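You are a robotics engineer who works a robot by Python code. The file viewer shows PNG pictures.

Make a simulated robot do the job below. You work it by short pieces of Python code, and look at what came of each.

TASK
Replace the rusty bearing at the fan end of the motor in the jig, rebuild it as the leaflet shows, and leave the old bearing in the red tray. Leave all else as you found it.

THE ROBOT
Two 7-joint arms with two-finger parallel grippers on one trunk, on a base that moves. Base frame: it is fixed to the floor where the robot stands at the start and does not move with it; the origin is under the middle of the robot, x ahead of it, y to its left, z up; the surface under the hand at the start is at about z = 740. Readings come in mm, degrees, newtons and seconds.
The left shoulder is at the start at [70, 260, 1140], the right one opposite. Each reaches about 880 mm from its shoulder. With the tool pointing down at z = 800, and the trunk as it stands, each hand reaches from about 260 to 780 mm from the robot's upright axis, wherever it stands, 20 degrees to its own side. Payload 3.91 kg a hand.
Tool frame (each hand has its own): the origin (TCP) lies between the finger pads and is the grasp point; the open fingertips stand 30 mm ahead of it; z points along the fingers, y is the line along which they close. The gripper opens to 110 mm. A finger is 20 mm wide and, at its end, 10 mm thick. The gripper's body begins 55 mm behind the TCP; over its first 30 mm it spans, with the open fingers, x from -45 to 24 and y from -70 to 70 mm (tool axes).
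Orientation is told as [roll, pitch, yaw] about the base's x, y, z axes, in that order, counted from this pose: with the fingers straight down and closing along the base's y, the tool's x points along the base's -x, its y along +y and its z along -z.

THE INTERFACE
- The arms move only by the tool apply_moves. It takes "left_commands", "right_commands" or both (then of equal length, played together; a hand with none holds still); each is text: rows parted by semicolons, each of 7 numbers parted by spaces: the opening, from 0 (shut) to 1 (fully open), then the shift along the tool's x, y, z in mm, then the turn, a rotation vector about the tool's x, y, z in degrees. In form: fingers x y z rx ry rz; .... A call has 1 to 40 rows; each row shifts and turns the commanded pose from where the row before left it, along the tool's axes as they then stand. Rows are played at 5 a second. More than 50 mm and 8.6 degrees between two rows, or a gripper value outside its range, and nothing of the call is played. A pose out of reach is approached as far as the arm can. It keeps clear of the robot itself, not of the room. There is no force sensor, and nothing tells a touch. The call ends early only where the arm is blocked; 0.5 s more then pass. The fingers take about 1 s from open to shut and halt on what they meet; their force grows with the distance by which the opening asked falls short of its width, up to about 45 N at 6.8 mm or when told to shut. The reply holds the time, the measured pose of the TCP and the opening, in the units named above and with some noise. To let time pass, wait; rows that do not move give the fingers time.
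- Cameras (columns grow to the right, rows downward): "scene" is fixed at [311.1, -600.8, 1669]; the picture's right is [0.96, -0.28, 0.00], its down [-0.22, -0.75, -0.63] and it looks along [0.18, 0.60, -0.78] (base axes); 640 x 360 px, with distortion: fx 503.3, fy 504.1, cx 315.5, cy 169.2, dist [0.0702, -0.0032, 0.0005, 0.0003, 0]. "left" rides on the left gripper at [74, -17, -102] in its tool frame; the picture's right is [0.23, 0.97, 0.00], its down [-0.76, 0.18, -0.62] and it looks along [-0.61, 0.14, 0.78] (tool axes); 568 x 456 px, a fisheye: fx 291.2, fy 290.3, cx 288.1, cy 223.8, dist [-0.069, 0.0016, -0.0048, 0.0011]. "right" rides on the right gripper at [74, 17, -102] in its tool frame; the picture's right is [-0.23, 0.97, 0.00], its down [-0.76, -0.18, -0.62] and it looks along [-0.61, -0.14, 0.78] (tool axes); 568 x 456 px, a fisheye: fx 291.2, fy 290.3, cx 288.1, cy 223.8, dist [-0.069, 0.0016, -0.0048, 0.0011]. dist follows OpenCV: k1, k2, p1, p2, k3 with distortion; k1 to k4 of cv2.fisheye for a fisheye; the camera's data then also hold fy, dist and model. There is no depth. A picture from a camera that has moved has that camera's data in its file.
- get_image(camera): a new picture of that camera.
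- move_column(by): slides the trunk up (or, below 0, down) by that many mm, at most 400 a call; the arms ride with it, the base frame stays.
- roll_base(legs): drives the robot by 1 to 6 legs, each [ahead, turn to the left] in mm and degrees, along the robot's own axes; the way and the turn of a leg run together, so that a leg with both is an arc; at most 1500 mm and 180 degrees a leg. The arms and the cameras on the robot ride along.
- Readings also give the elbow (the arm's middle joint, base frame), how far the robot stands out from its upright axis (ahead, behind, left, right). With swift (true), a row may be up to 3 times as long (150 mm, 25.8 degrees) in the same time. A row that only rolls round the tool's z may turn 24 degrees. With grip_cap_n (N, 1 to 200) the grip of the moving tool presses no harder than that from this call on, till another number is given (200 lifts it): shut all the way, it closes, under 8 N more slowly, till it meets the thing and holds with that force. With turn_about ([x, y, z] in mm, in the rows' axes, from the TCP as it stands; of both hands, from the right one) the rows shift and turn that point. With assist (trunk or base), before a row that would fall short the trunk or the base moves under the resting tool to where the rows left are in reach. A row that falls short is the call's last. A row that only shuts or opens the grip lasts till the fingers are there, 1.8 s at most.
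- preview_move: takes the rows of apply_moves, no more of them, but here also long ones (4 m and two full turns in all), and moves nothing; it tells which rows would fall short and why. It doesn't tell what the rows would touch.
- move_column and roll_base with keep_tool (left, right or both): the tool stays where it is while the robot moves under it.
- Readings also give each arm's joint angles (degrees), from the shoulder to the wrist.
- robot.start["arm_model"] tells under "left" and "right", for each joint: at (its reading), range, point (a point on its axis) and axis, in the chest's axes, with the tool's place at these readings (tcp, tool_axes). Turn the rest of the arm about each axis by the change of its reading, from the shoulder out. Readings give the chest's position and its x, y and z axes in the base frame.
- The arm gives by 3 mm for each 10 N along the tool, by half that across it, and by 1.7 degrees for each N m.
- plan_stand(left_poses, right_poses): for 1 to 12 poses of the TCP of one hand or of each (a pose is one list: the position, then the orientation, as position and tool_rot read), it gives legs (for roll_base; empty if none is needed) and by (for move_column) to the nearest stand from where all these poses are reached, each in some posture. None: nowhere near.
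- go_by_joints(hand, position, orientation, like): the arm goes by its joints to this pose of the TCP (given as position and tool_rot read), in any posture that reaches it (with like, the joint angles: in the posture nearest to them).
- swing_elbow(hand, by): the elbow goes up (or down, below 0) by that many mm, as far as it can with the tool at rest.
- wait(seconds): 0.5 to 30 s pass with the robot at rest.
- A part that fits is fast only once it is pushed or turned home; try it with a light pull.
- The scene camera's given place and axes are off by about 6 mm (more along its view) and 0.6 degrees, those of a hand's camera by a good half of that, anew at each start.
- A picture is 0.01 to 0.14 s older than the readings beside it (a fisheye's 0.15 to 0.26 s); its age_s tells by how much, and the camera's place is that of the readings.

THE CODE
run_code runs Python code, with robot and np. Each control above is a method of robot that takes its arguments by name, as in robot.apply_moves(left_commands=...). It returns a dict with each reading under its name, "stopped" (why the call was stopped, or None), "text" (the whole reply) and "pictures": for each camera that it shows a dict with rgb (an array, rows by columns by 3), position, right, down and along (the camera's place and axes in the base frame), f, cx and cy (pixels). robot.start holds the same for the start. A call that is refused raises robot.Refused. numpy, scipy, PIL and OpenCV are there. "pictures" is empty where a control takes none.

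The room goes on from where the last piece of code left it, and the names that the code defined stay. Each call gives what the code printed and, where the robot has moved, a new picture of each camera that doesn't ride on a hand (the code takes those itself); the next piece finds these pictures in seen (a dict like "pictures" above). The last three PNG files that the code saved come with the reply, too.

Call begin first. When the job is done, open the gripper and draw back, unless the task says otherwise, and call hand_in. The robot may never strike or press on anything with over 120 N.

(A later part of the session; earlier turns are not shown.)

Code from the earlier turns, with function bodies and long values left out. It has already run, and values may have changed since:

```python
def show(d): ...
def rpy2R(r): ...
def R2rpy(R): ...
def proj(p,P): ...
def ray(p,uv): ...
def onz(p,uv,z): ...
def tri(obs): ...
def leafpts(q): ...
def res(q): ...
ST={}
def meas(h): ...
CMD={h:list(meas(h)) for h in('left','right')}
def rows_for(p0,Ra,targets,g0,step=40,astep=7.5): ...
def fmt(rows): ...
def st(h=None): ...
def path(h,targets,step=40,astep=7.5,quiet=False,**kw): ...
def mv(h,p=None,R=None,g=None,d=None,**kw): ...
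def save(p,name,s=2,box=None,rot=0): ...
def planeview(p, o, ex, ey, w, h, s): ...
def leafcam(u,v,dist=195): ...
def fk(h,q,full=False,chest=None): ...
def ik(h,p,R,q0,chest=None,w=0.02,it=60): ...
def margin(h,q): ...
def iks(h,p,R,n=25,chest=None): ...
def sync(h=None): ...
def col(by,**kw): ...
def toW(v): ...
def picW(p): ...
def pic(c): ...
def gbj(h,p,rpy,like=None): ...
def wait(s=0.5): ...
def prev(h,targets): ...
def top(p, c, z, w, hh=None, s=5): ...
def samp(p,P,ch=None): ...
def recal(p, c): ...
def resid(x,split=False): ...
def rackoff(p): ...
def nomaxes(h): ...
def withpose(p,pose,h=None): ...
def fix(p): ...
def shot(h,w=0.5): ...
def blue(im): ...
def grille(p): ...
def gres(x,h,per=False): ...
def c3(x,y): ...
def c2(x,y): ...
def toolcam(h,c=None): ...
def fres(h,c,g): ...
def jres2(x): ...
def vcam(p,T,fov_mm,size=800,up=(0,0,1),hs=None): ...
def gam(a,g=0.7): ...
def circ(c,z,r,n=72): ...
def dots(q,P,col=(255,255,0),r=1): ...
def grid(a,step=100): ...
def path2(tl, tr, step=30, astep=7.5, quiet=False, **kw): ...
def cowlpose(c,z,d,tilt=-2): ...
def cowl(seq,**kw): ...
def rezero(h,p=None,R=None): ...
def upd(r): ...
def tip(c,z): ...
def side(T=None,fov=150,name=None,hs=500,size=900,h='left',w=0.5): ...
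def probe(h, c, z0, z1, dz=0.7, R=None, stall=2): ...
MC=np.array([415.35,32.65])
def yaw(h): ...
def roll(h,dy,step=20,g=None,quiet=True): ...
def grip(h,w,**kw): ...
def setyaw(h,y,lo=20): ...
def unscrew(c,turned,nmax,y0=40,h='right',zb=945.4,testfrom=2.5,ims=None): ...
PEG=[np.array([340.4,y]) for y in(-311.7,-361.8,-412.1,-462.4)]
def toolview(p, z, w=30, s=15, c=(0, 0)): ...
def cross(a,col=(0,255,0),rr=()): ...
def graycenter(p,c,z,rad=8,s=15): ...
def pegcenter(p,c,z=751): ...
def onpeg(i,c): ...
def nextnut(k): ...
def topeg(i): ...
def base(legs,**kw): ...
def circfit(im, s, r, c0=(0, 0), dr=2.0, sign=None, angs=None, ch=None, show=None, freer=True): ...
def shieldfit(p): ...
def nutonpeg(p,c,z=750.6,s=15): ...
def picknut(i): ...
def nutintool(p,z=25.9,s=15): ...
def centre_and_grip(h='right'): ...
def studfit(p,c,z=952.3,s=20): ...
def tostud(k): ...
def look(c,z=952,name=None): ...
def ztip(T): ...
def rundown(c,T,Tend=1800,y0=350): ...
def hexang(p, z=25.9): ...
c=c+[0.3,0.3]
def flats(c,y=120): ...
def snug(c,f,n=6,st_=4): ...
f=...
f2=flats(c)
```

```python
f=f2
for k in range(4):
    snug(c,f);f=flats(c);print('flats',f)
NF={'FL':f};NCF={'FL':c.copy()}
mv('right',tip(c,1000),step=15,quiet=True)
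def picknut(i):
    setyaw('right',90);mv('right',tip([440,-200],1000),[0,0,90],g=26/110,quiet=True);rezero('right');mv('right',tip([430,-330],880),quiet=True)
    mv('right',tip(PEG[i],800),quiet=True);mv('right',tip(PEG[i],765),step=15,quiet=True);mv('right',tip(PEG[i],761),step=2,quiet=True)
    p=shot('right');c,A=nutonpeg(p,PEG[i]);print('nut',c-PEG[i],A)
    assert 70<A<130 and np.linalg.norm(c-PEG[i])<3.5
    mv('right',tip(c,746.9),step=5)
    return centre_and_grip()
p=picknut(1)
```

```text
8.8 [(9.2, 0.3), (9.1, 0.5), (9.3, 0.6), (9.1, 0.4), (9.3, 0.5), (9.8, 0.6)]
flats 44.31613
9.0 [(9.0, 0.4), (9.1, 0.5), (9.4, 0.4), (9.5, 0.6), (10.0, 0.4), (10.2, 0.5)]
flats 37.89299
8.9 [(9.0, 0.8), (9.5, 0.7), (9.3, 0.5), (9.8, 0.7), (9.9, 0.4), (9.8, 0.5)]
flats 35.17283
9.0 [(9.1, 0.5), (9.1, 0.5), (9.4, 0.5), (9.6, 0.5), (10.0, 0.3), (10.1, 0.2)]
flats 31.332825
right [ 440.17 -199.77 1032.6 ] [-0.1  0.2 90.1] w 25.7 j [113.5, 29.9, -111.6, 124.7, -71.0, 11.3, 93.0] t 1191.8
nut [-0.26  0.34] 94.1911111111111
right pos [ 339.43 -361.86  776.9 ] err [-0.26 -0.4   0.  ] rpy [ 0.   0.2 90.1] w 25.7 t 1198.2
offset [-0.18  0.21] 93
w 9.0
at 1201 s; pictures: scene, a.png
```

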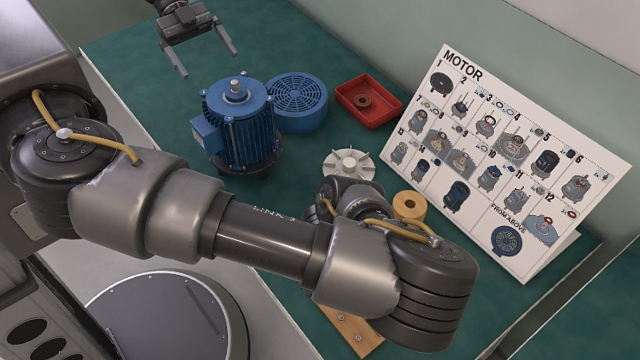

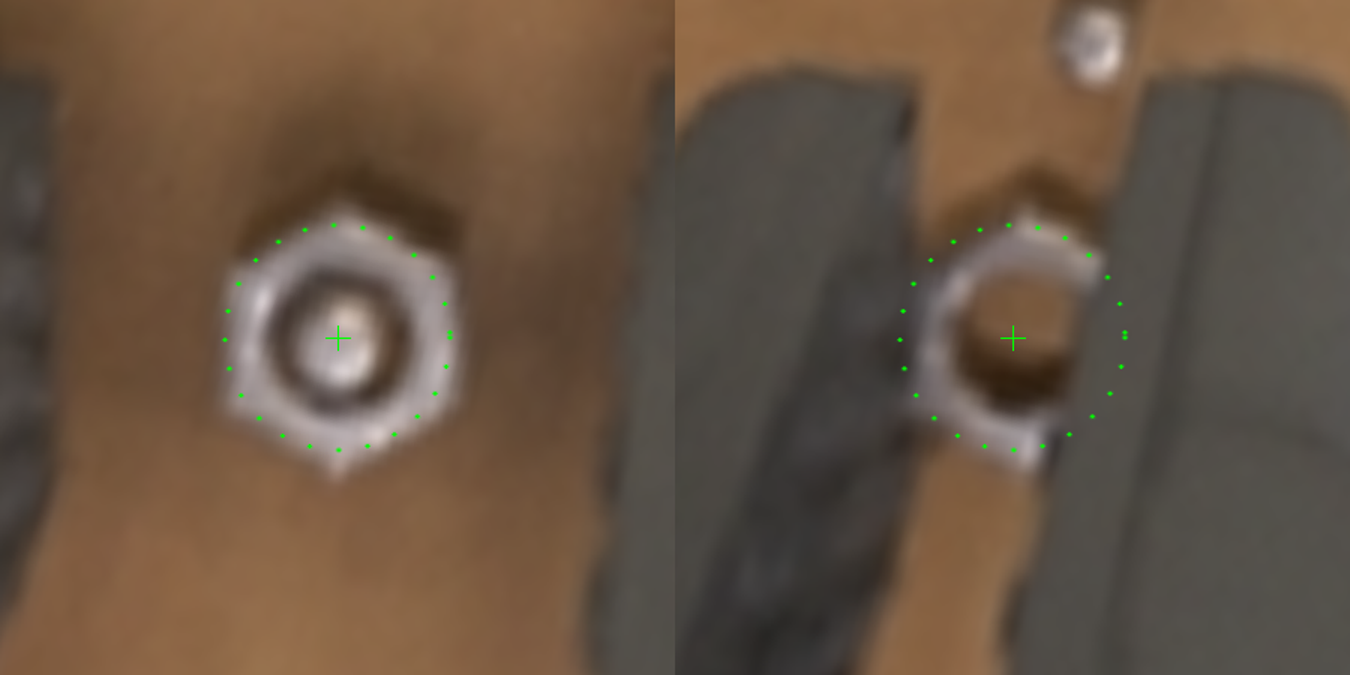

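```python
p,c=tostud('NR')
```

```text
right [ 365.6   -15.69 1007.5 ] [ 0.   0.  -9.9] w 9.0 j [116.5, -2.7, -113.9, 122.7, -55.3, 9.7, -137.0] t 1211.9
at 1212 s; pictures: scene, a.png
```

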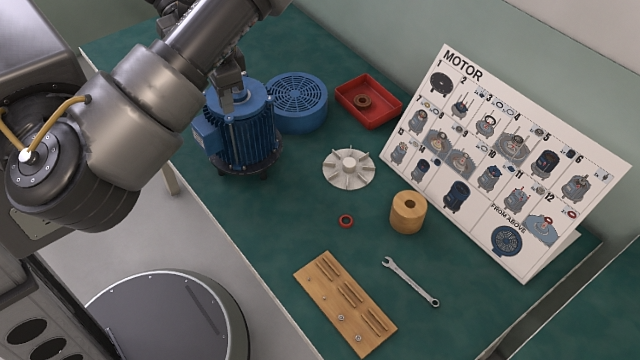

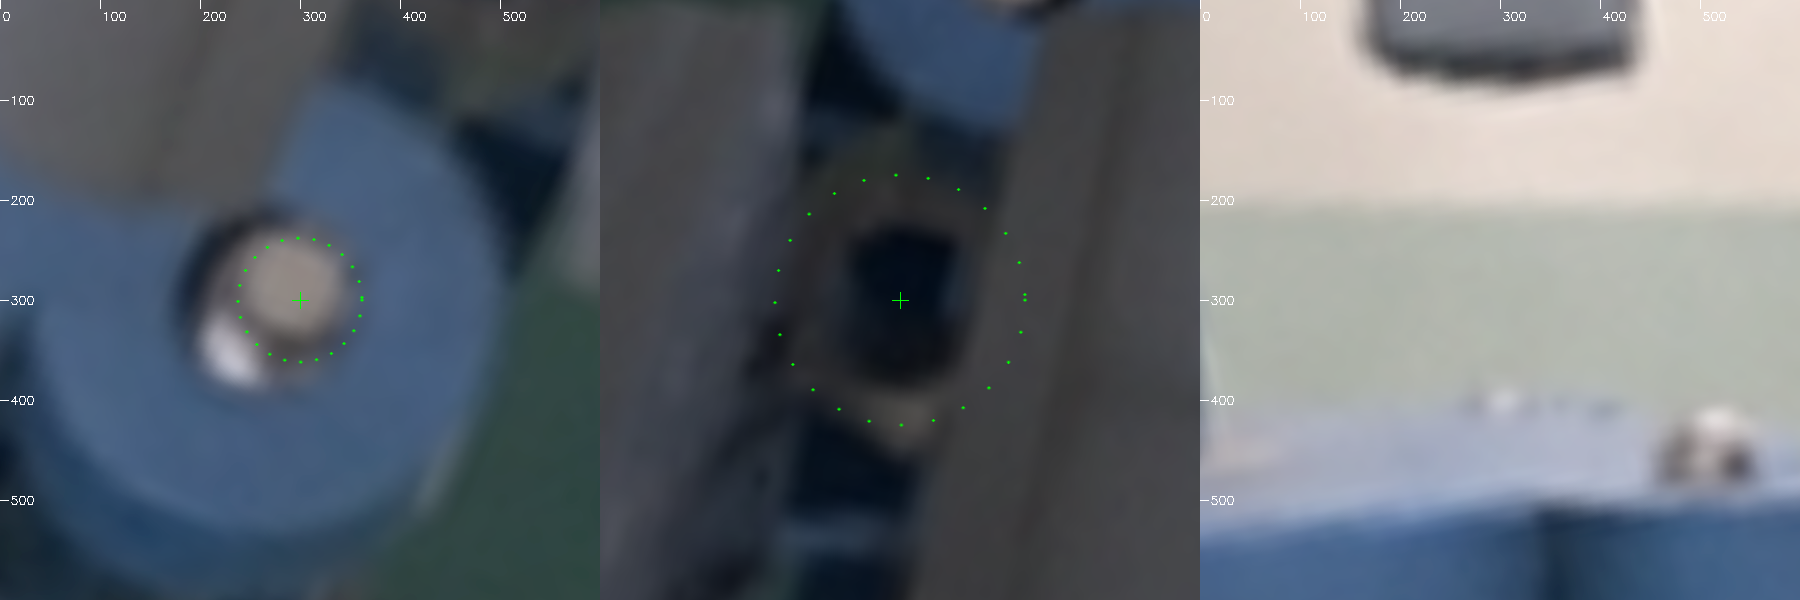

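```python
mv('right',tip(c,1005),step=8)
q=side([*MC,950],fov=170,size=1200,hs=600,name='a.png')
save(pic('scene'),'b.png',7,box=(180,55,300,185))
```

```text
right pos [ 365.97  -16.91 1034.8 ] err [ 0.12 -0.06 -0.2 ] rpy [ 0.   0.  -9.9] w 9.0 t 1213.0
at 1213 s; pictures: scene, a.png, b.png
```

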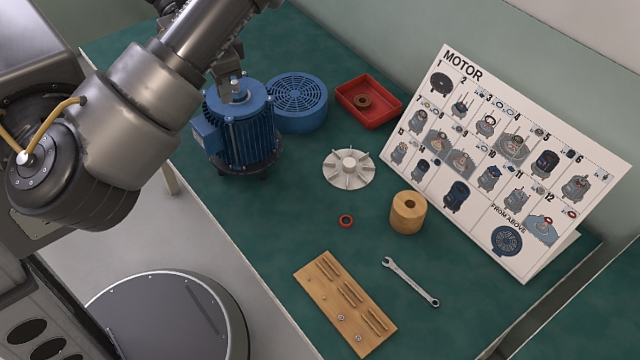

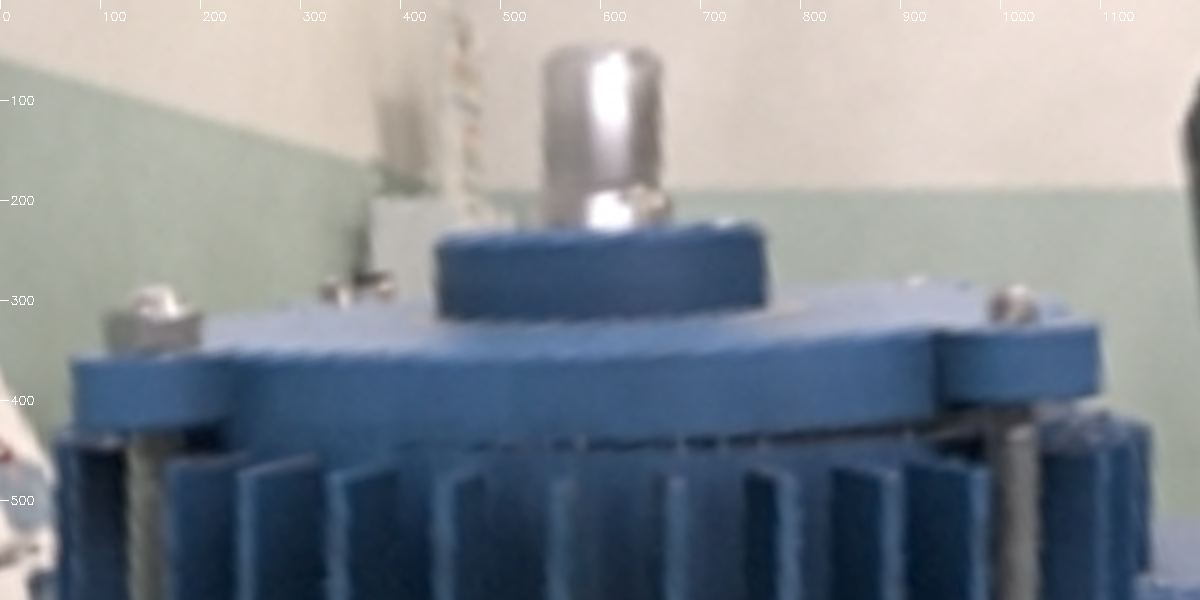

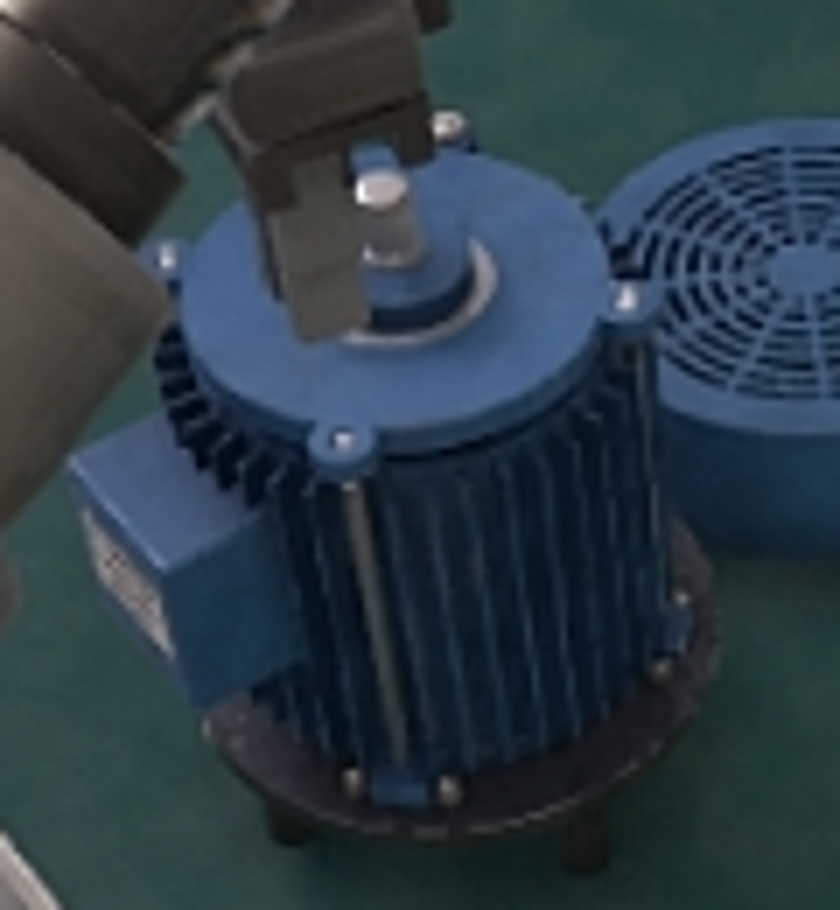

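```python
cc=topeg(1)
```

```text
right pos [ 365.99  -14.98 1029.8 ] err [ 0.14  1.87 -0.2 ] rpy [ 0.   0.  -9.9] w 9.0 t 1214.0
right pos [ 438.84 -200.42 1030.3 ] err [-1.16 -0.42  0.3 ] rpy [ 0.1  0.1 89.9] w 9.0 t 1218.5
right pos [ 428.8  -328.74  909.7 ] err [-1.2   1.26 -0.3 ] rpy [ 0.1  0.1 89.9] w 9.0 t 1220.2
right pos [ 339.77 -360.71  830.1 ] err [-0.18  1.09  0.1 ] rpy [ 0.   0.  89.9] w 9.0 t 1221.4
right pos [ 339.28 -361.7   810.9 ] err [-0.68  0.1   0.9 ] rpy [ 0.1  0.  89.9] w 9.0 t 1222.2
[-0.11 -0.44]
at 1223 s; pictures: scene, a.png
```

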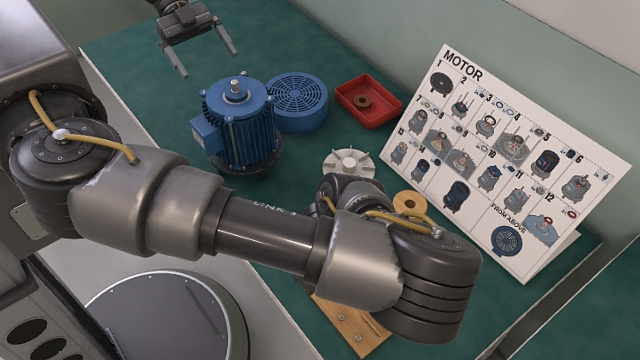

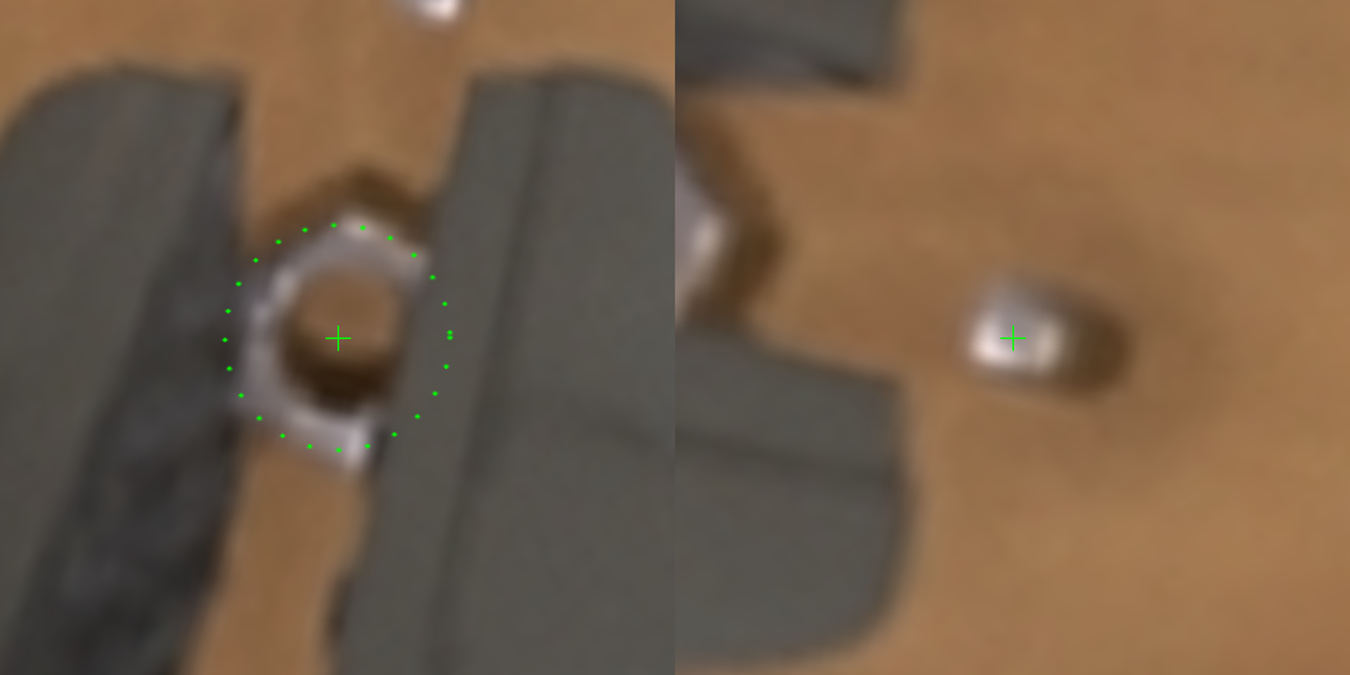

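```python
assert onpeg(1,cc+[0.2,0])
mv('right',tip([430,-330],880),quiet=True);mv('right',tip([440,-200],1000),quiet=True);rezero('right')
c=NCF['FL'].copy();mv('right',tip(c,1000),step=30,quiet=True,g=26/110);mv('right',tip(c,960),step=10,quiet=True);setyaw('right',120);mv('right',tip(c,957),step=2,quiet=True)
p=shot('right');c,A=graycenter(p,c,949.1);print(c-NCF['FL'],A)
mv('right',tip(c,946.2),step=4);f=flats(c);print(f)
setyaw('right',60+f);print(grip('right',0))
ims=[];TT=1999
def strip(): return side([*MC,945],fov=170,size=800,hs=200)['rgb']
ims.append(strip())
for k in range(5):
    roll('right',50,step=10);TT-=50;ims.append(strip());print(TT,ST['right_width'])
save(np.vstack([np.hstack(ims[i:i+2]) for i in(0,2,4)]),'a.png',1)
```

```text
[(748.8, np.float64(749.3)), (747.5, np.float64(747.2)), (746.2, np.float64(746.5)), (745.0, np.float64(746.4))]
right [ 440.53 -200.23 1030.7 ] [ 0.1  0.1 89.8] w 21.9 j [114.3, 29.7, -112.9, 124.6, -69.7, 11.6, 93.1] t 1233.5
[ 0.52 -0.92] 102.26666666666667
right pos [465.2   82.12 976.4 ] err [1.03 0.28 0.2 ] rpy [  0.3   0.  120.1] w 26.1 t 1240.3
33.001938
9.2
1949 9.2
1899 9.2
1849 9.1
1799 9.1
1749 9.0
at 1254 s; pictures: scene, b.png, a.png
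```

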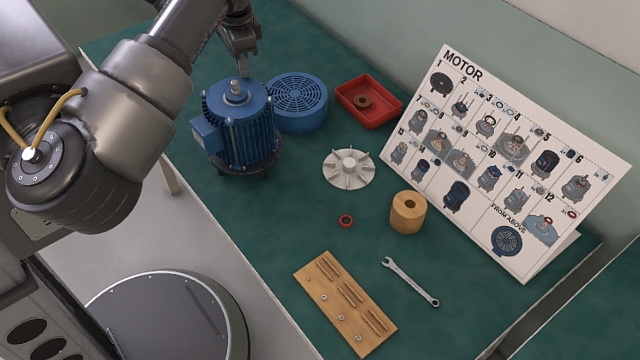

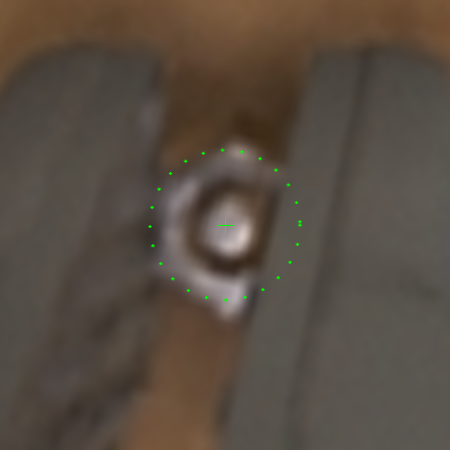

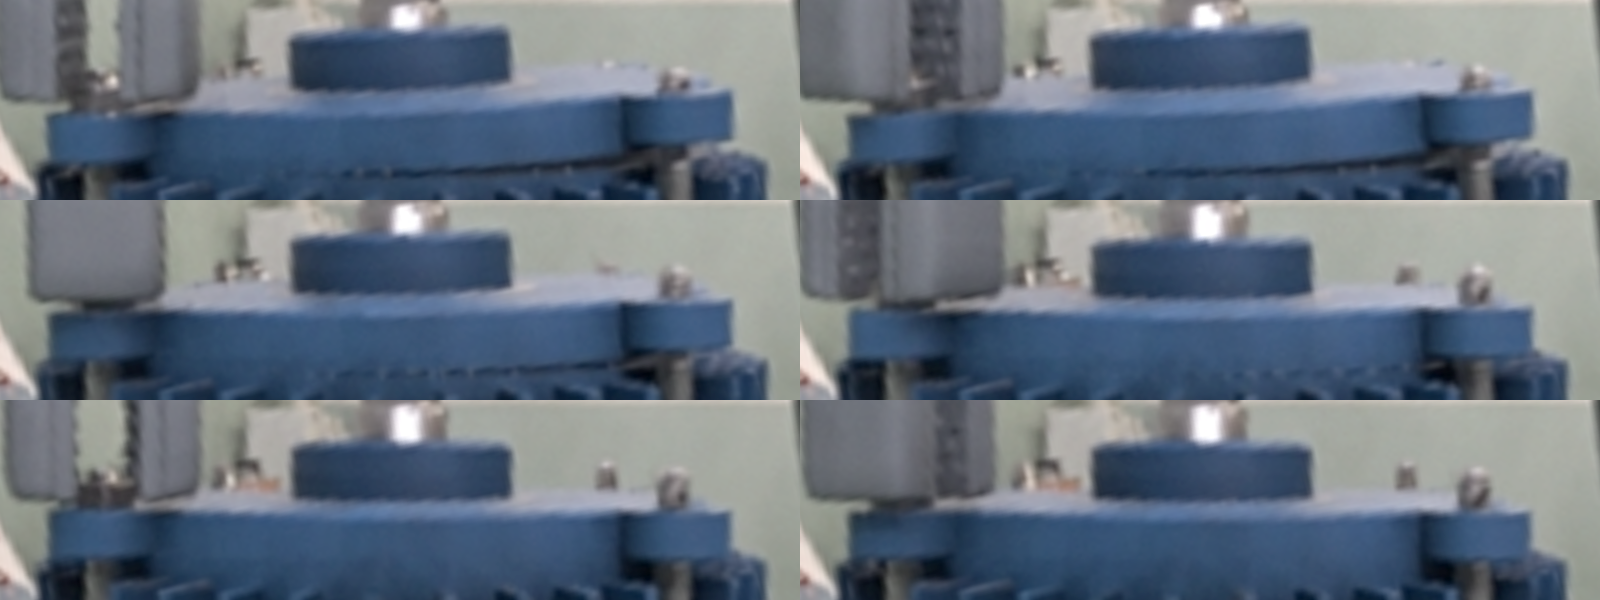

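```python
grip('right',24);NCF['FL']=c.copy();NT={'FL':1749};NF={'FL':43.}
mv('right',tip(c,1000),step=15,quiet=True)
p=picknut(1)
import shutil;shutil.copy('a.png','b.png')
p,c=tostud('NR')
```

```text
right [ 440.23 -200.97 1031.  ] [ 0.1 -0.1 89.7] w 26.0 j [114.5, 29.7, -113.1, 124.5, -69.4, 11.7, 93.1] t 1261.6
nut [-0.39  1.6 ] 93.36888888888889
right pos [ 339.57 -360.95  777.3 ] err [-0.08 -0.31  0.4 ] rpy [ 0.2 -0.1 89.7] w 26.0 t 1268.3
offset [-0.6  -0.36] 92
offset [-0.06  0.59] 93
offset [ 0.46 -0.26] 93
w 9.0
right [ 364.96  -18.12 1007.8 ] [ 0.1  0.1 -9.8] w 9.0 j [117.2, -2.6, -114.3, 122.9, -54.5, 9.9, -137.1] t 1285.4
at 1285 s; pictures: scene, b.png, a.png
```

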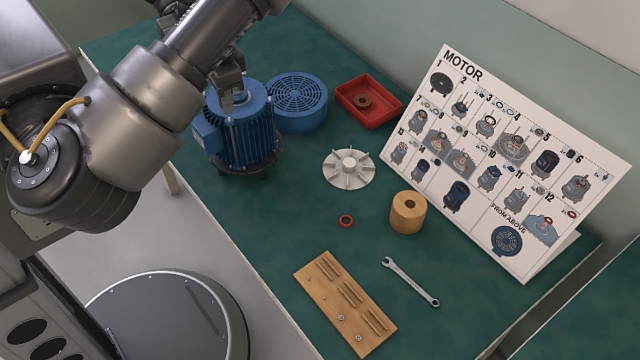

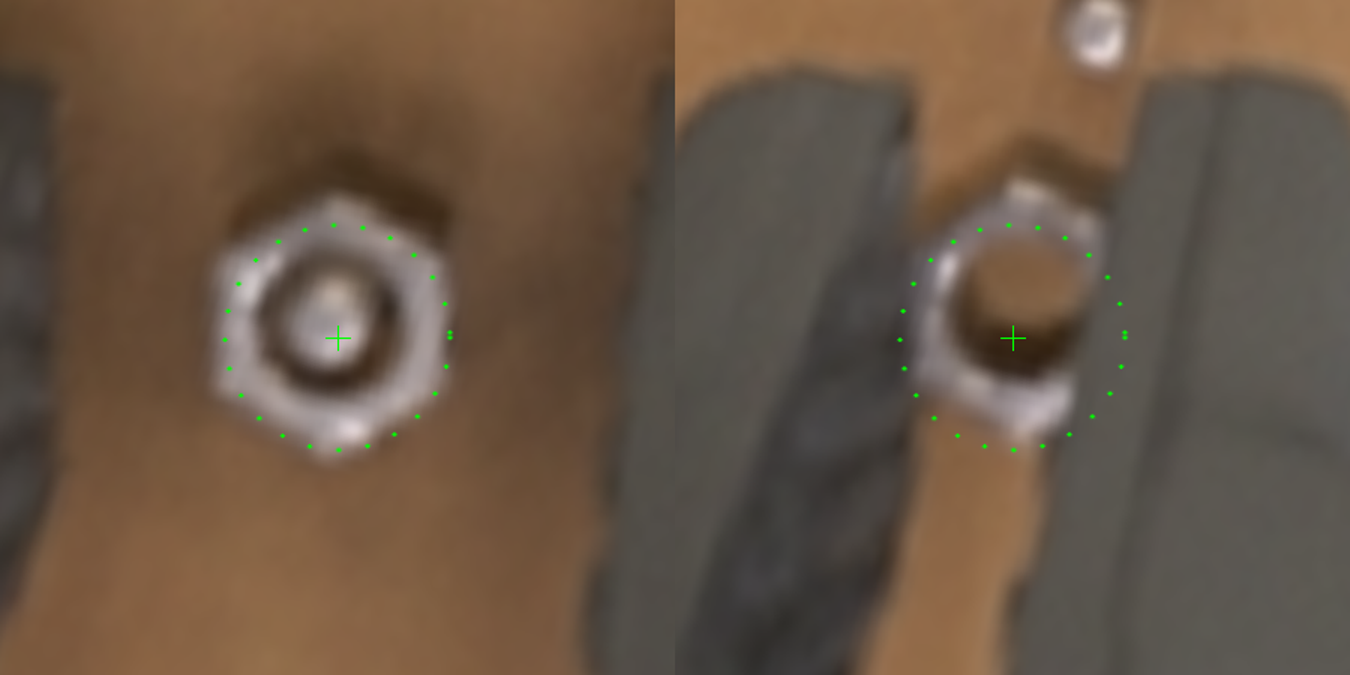

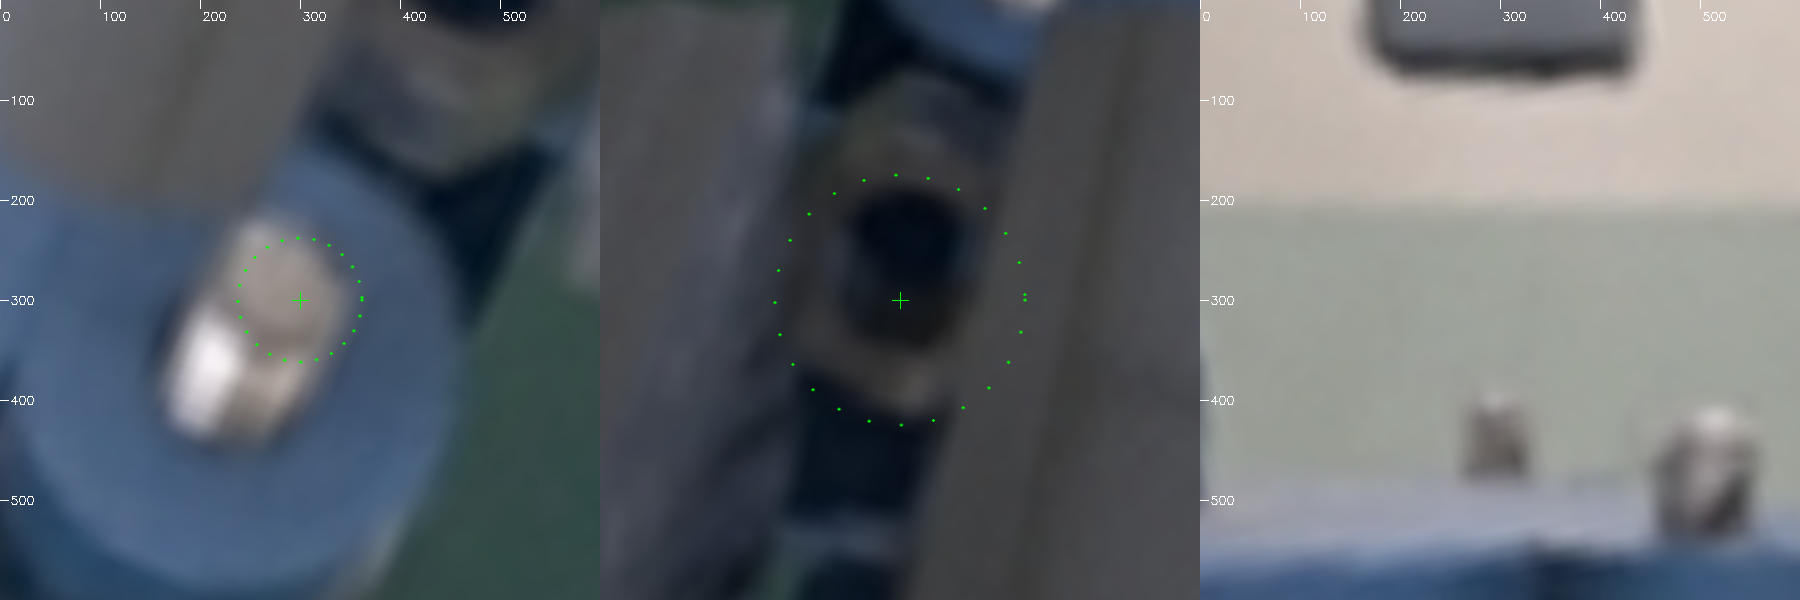

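```python
def nutpose(c,z,y,off):
    R=rpy2R([0,0,y]);return tip(c,z)-R@np.r_[off,0],R,0
def startnut(c,off,y0=350):
    def go(z,**k): return path('right',[nutpose(c,z,y0,off)],**k)
    go(958,step=4,quiet=True);go(954.5,step=2,quiet=True)
    a=look(c)
    for z in [953,951.5,950,948.7]: go(z,quiet=True);wait(0.5);print(z,round(meas('right')[0][2]-30,1),end=' | ')
    b=look(c);save(np.vstack([a,b]),'a.png',1)
    if meas('right')[0][2]-30>952.0: print('sits high');return False
    path('right',[nutpose(c,949.2-0.6*k/40,y0-7.5*k,off) for k in range(1,41)],astep=7.6)
    z0=meas('right')[0][2]-30
    path('right',[nutpose(c,z0+4.3,y0-300,off)],quiet=True);wait(0.5);z1=meas('right')[0][2]-30;print('pull',z0,z1)
    save(np.vstack([a,b,look(c)]),'a.png',1)
    path('right',[nutpose(c,z0,y0-300,off)],quiet=True)
    return z1-z0<2.2
c=c+[0.6,0.6]
ok=startnut(c,[1.15,0.1]);print(ok)
```

```text
953 952.3 | 951.5 950.7 | 950 950.7 | 948.7 950.7 | right pos [366.88 -14.9  979.8 ] err [-0.39  0.53  1.2 ] rpy [ 0.2 -0.2 50.1] w 8.9 t 1301.1
pull 949.8 949.9
True
at 1303 s; pictures: scene, a.png
```

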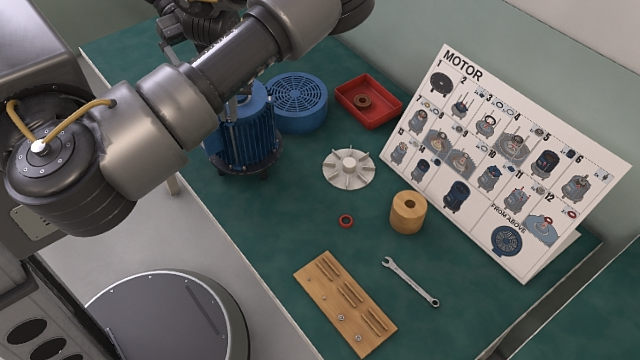

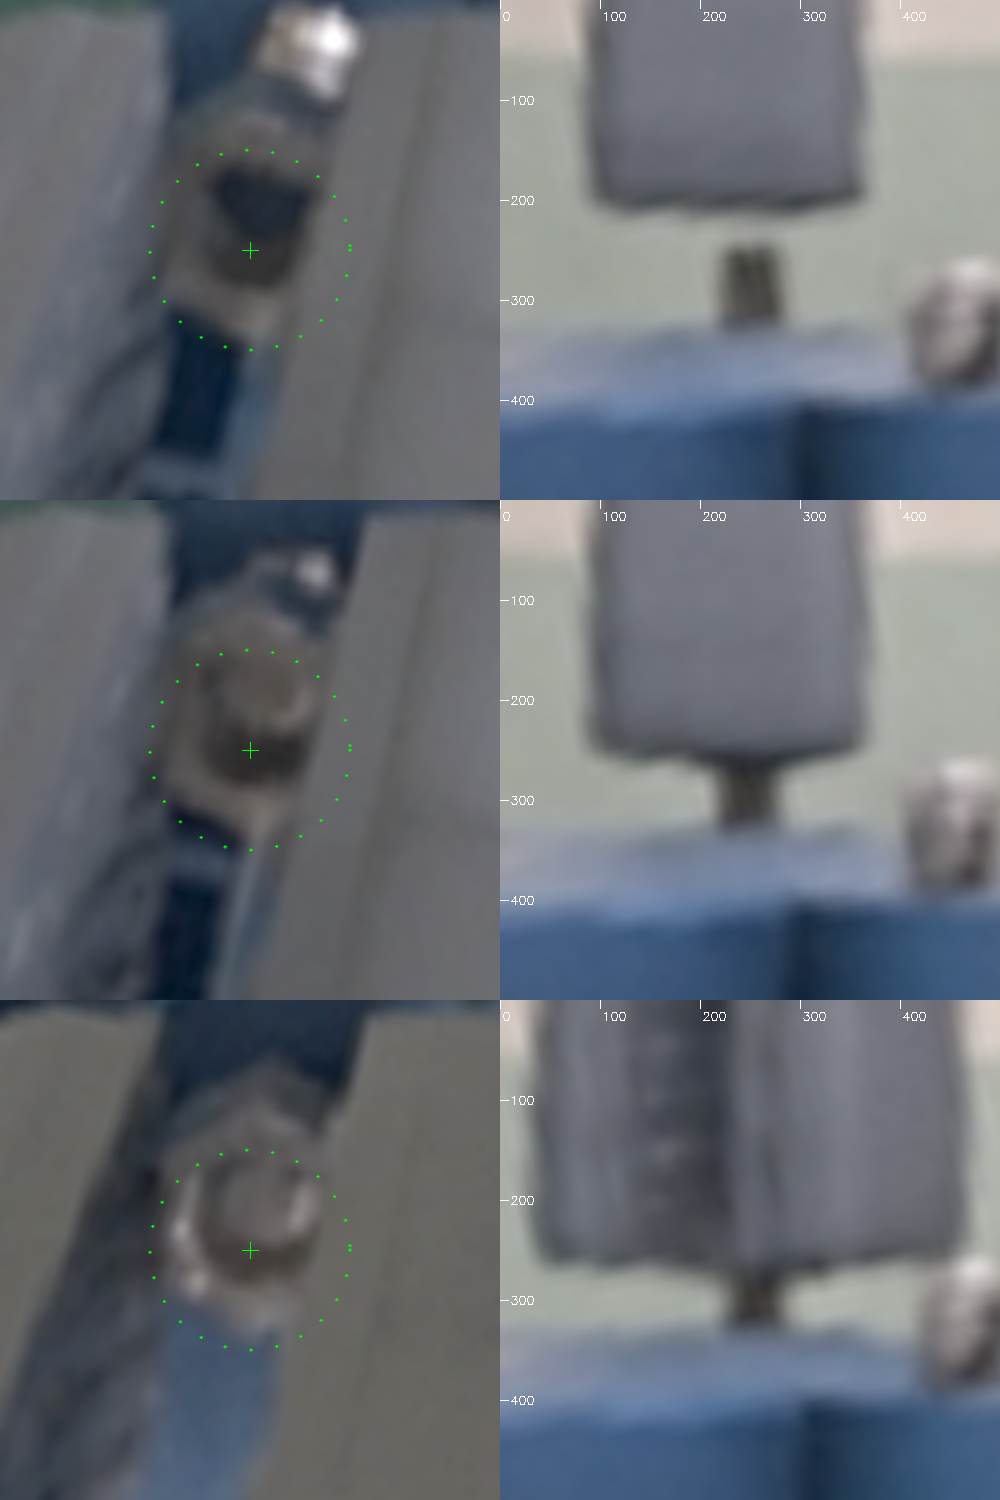

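```python
def ztip(T): return 945.5+max(0,(1800-T)/360)
def rundown(c,T,Tend=1740,y0=350):
    while T<Tend:
        grip('right',20);setyaw('right',y0);mv('right',tip(c,ztip(T)),quiet=True);w=grip('right',0);ws=[]
        for j in range(2):
            d=min(150,Tend-T)
            if d<=0: break
            T+=d;mv('right',tip(c,ztip(T-40)),quiet=True);roll('right',-d);ws.append(ST['right_width'])
        print(T,w,ws,meas('right')[0]-CMD['right'][0],round(ST['right_tool_rot'][2],1))
    grip('right',24);return T
def centre_and_grip(h='right'):
    ims=[]
    for it in range(5):
        p=shot(h);o,A=nutintool(p);print('offset',o,round(A));ims.append(cross(toolview(p,25.9),rr=[75]))
        assert 65<A<130
        if (abs(o[0])<0.35 and abs(o[1])<0.5) or it==4: break
        mv(h,d=CMD[h][1]@np.r_[o,0]*(1 if np.abs(o).max()>1 else 0.6),quiet=True)
    print('w',grip(h,0));c=CMD[h][0][:2].copy()
    mv(h,tip(c,775),step=6,quiet=True)
    p=shot(h);save(np.hstack([ims[-1],cross(toolview(p,25.9),rr=[75])]),'b.png',1.5);return p
NT['NR']=rundown(c,300);NCF['NR']=c.copy();NF['NR']=flats(c);print(NF)
mv('right',tip(c,1000),step=15,quiet=True)
q=side([*MC,945],fov=170,size=1200,hs=300,name='c.png')
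p=picknut(2)
p,c=tostud('FR')
```

```text
600 8.8 [8.8, 8.8] [ 0.5   0.46 -0.44] 49.8
900 8.8 [8.8, 8.8] [0.36 0.62 0.79] 49.9
1200 9.1 [9.1, 9.1] [0.1  0.51 0.62] 50.0
1500 9.2 [9.2, 9.2] [-0.8   0.97  1.06] 49.9
1740 8.9 [8.9, 8.9] [-0.11  0.27  0.12] 110.2
{'FL': 43.0, 'NR': np.float32(49.9338)}
right [ 440.94 -200.82 1032.7 ] [ 0.   0.  90.3] w 26.1 j [115.0, 29.5, -114.0, 124.6, -68.7, 11.7, 92.7] t 1359.7
nut [-1.08 -0.55] 93.51555555555555
right pos [ 338.8  -410.44  776.2 ] err [-0.32  1.91 -0.7 ] rpy [ 0.1 -0.1 90.3] w 26.1 t 1366.0
offset [ 0.49 -0.63] 94
offset [ 0.52 -0.47] 95
offset [-0.22  0.41] 94
w 9.1
right [ 465.25  -16.64 1009.  ] [ -0.1   0.  -10.1] w 9.1 j [122.2, -5.3, -130.2, 105.0, -41.1, 21.3, -151.8] t 1381.6
at 1382 s; pictures: scene, c.png, b.png, a.png
```

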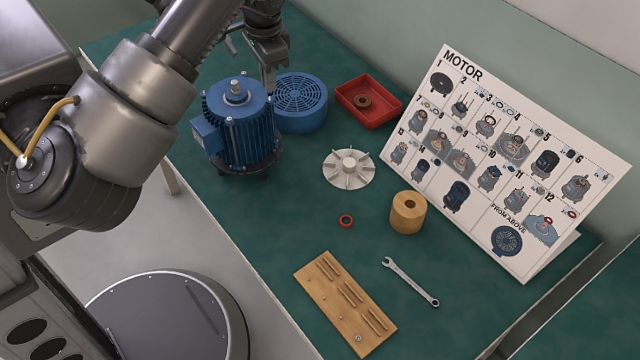

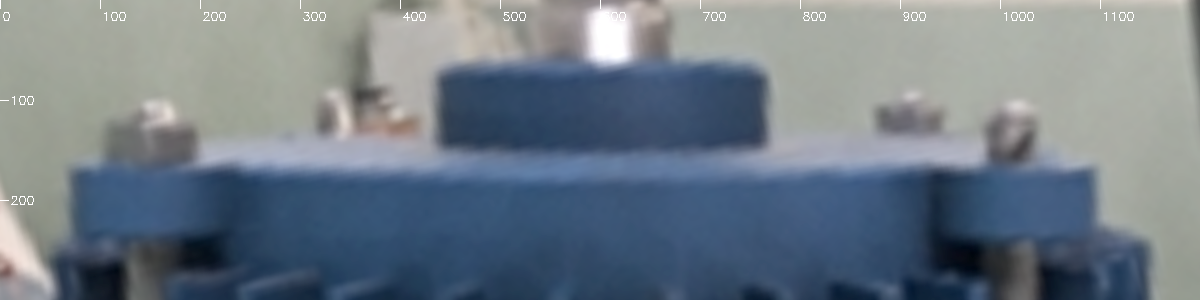

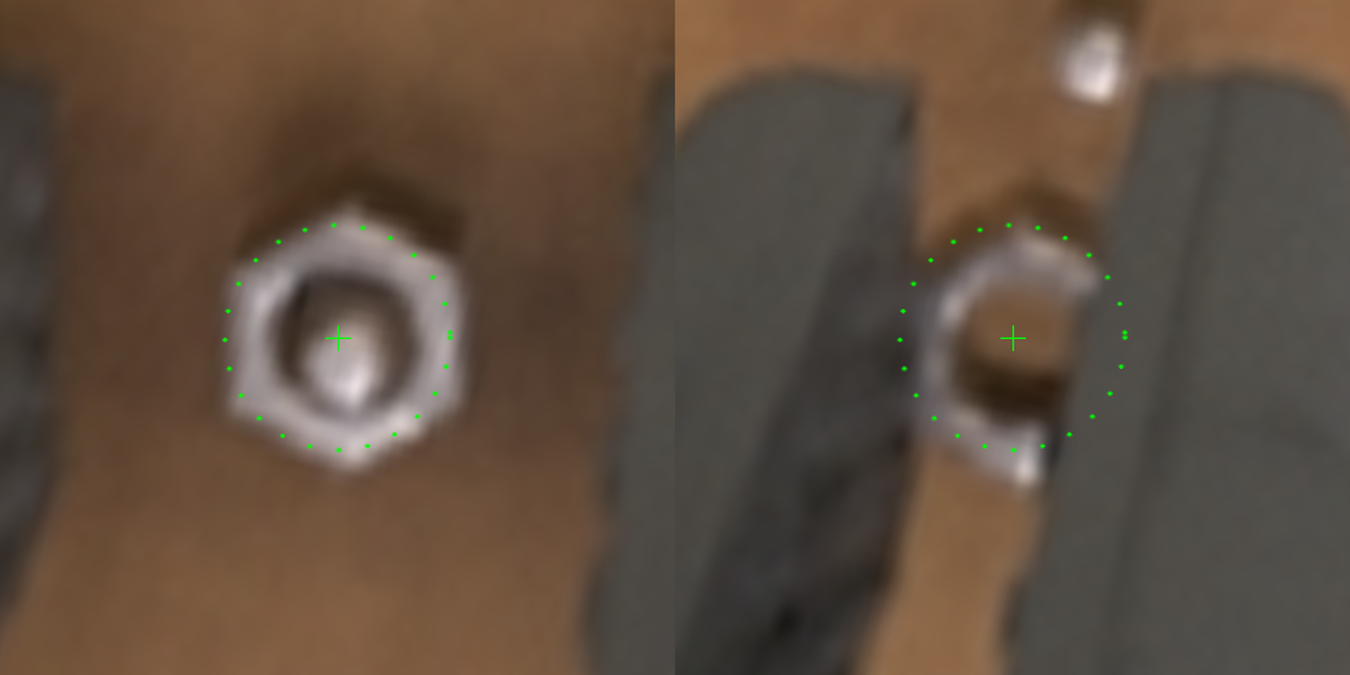

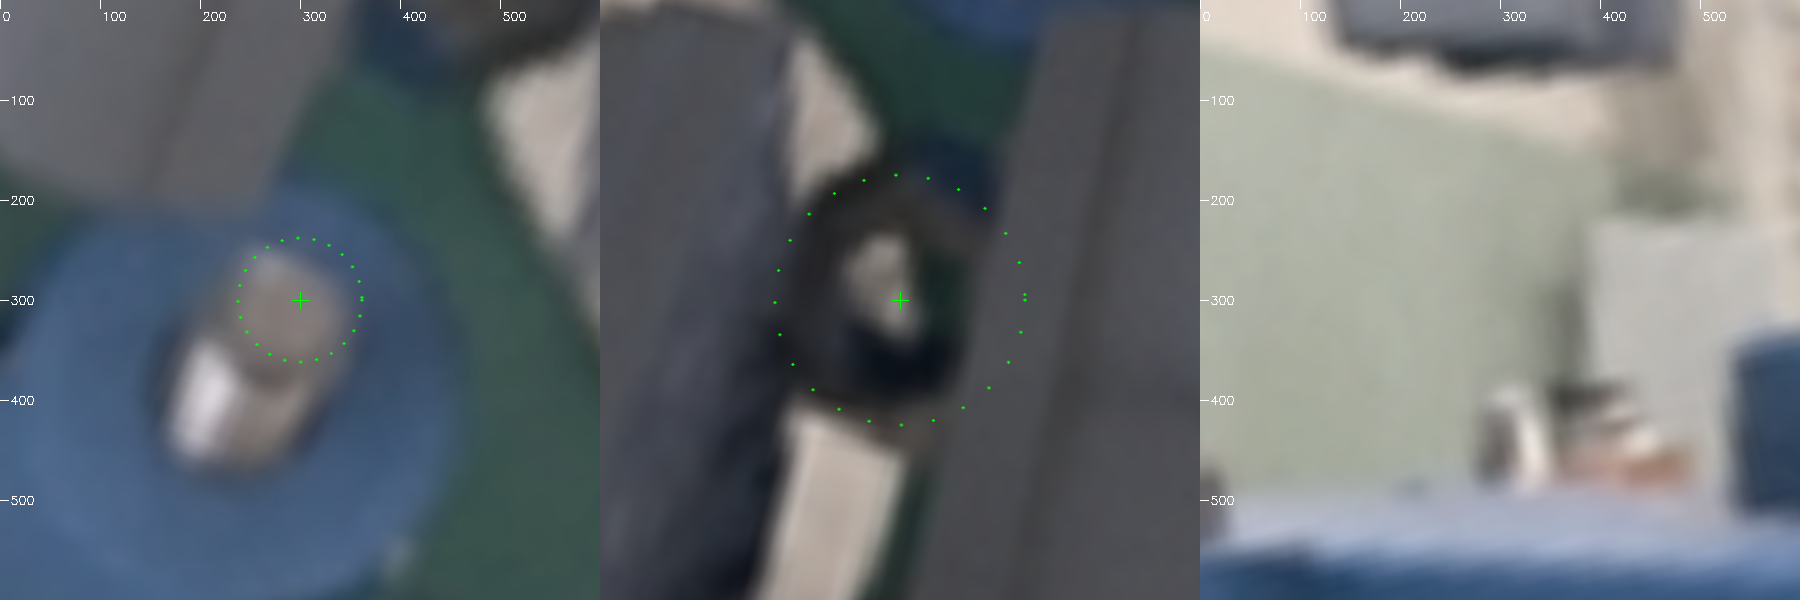

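```python
c=c+[-0.6,0.5]
ok=startnut(c,[-0.6,0.1]);print(ok)
```

```text
953 953.8 | 951.5 952.3 | 950 950.8 | 948.7 950.8 | right pos [464.35 -16.18 980.2 ] err [0.41 0.7  1.6 ] rpy [-0.4 -0.1 50.2] w 9.1 t 1397.4
pull 950.2 950.3
True
at 1399 s; pictures: scene, a.png
```

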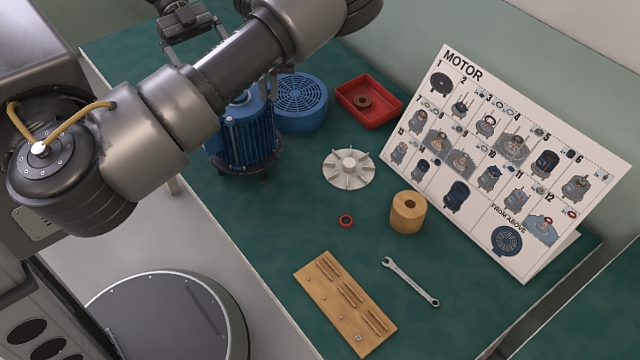

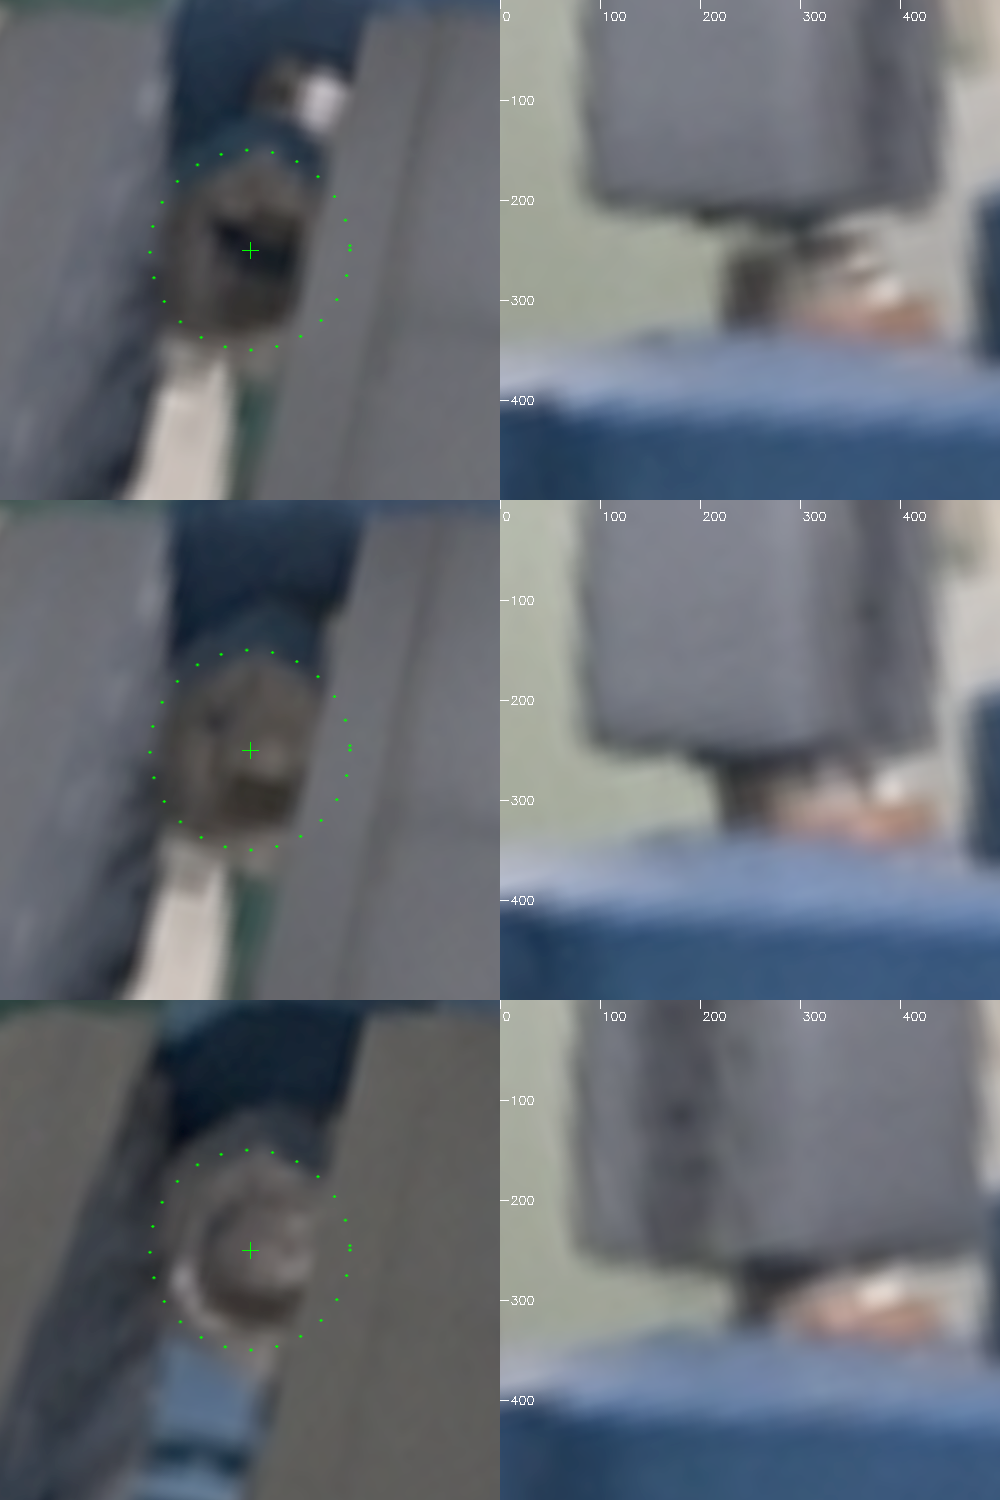

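```python
NT['FR']=rundown(c,300);NCF['FR']=c.copy();NF['FR']=flats(c);print(NF)
mv('right',tip(c,1000),step=15,quiet=True)
q=side([*MC,945],fov=170,size=1200,hs=300,name='c.png')
p=picknut(3)
p,c=tostud('NL')
```

```text
600 8.5 [8.5, 8.5] [ 0.29 -0.44  0.46] 50.0
900 8.7 [8.7, 8.7] [-0.58 -0.2   0.59] 50.0
1200 9.2 [9.2, 9.2] [-0.01 -0.1  -0.18] 50.0
1500 8.8 [8.8, 8.8] [-0.1  -0.61  0.56] 49.9
1740 8.6 [8.6, 8.6] [0.53 0.44 0.62] 110.2
{'FL': 43.0, 'NR': np.float32(49.9338), 'FR': np.float32(51.15291)}
right [ 438.37 -200.24 1031.3 ] [ 0.2  0.  90.1] w 26.1 j [114.6, 29.6, -113.3, 124.8, -69.3, 11.6, 93.1] t 1456.3
nut [-0.61  1.54] 95.35111111111111
right pos [ 340.59 -459.44  776.8 ] err [ 0.8   1.02 -0.1 ] rpy [ 0.2  0.  90.1] w 26.1 t 1463.6
offset [ 0.92 -0.23] 94
offset [-0.14 -0.65] 94
offset [-0.02  0.81] 95
offset [-0.33 -0.51] 94
offset [0.34 0.15] 94
w 9.0
right [ 366.65   81.77 1006.5 ] [ -0.1   0.  -10. ] w 9.0 j [122.0, -17.9, -117.3, 107.4, -45.7, 18.8, -134.4] t 1481.9
at 1482 s; pictures: scene, c.png, b.png, a.png
```

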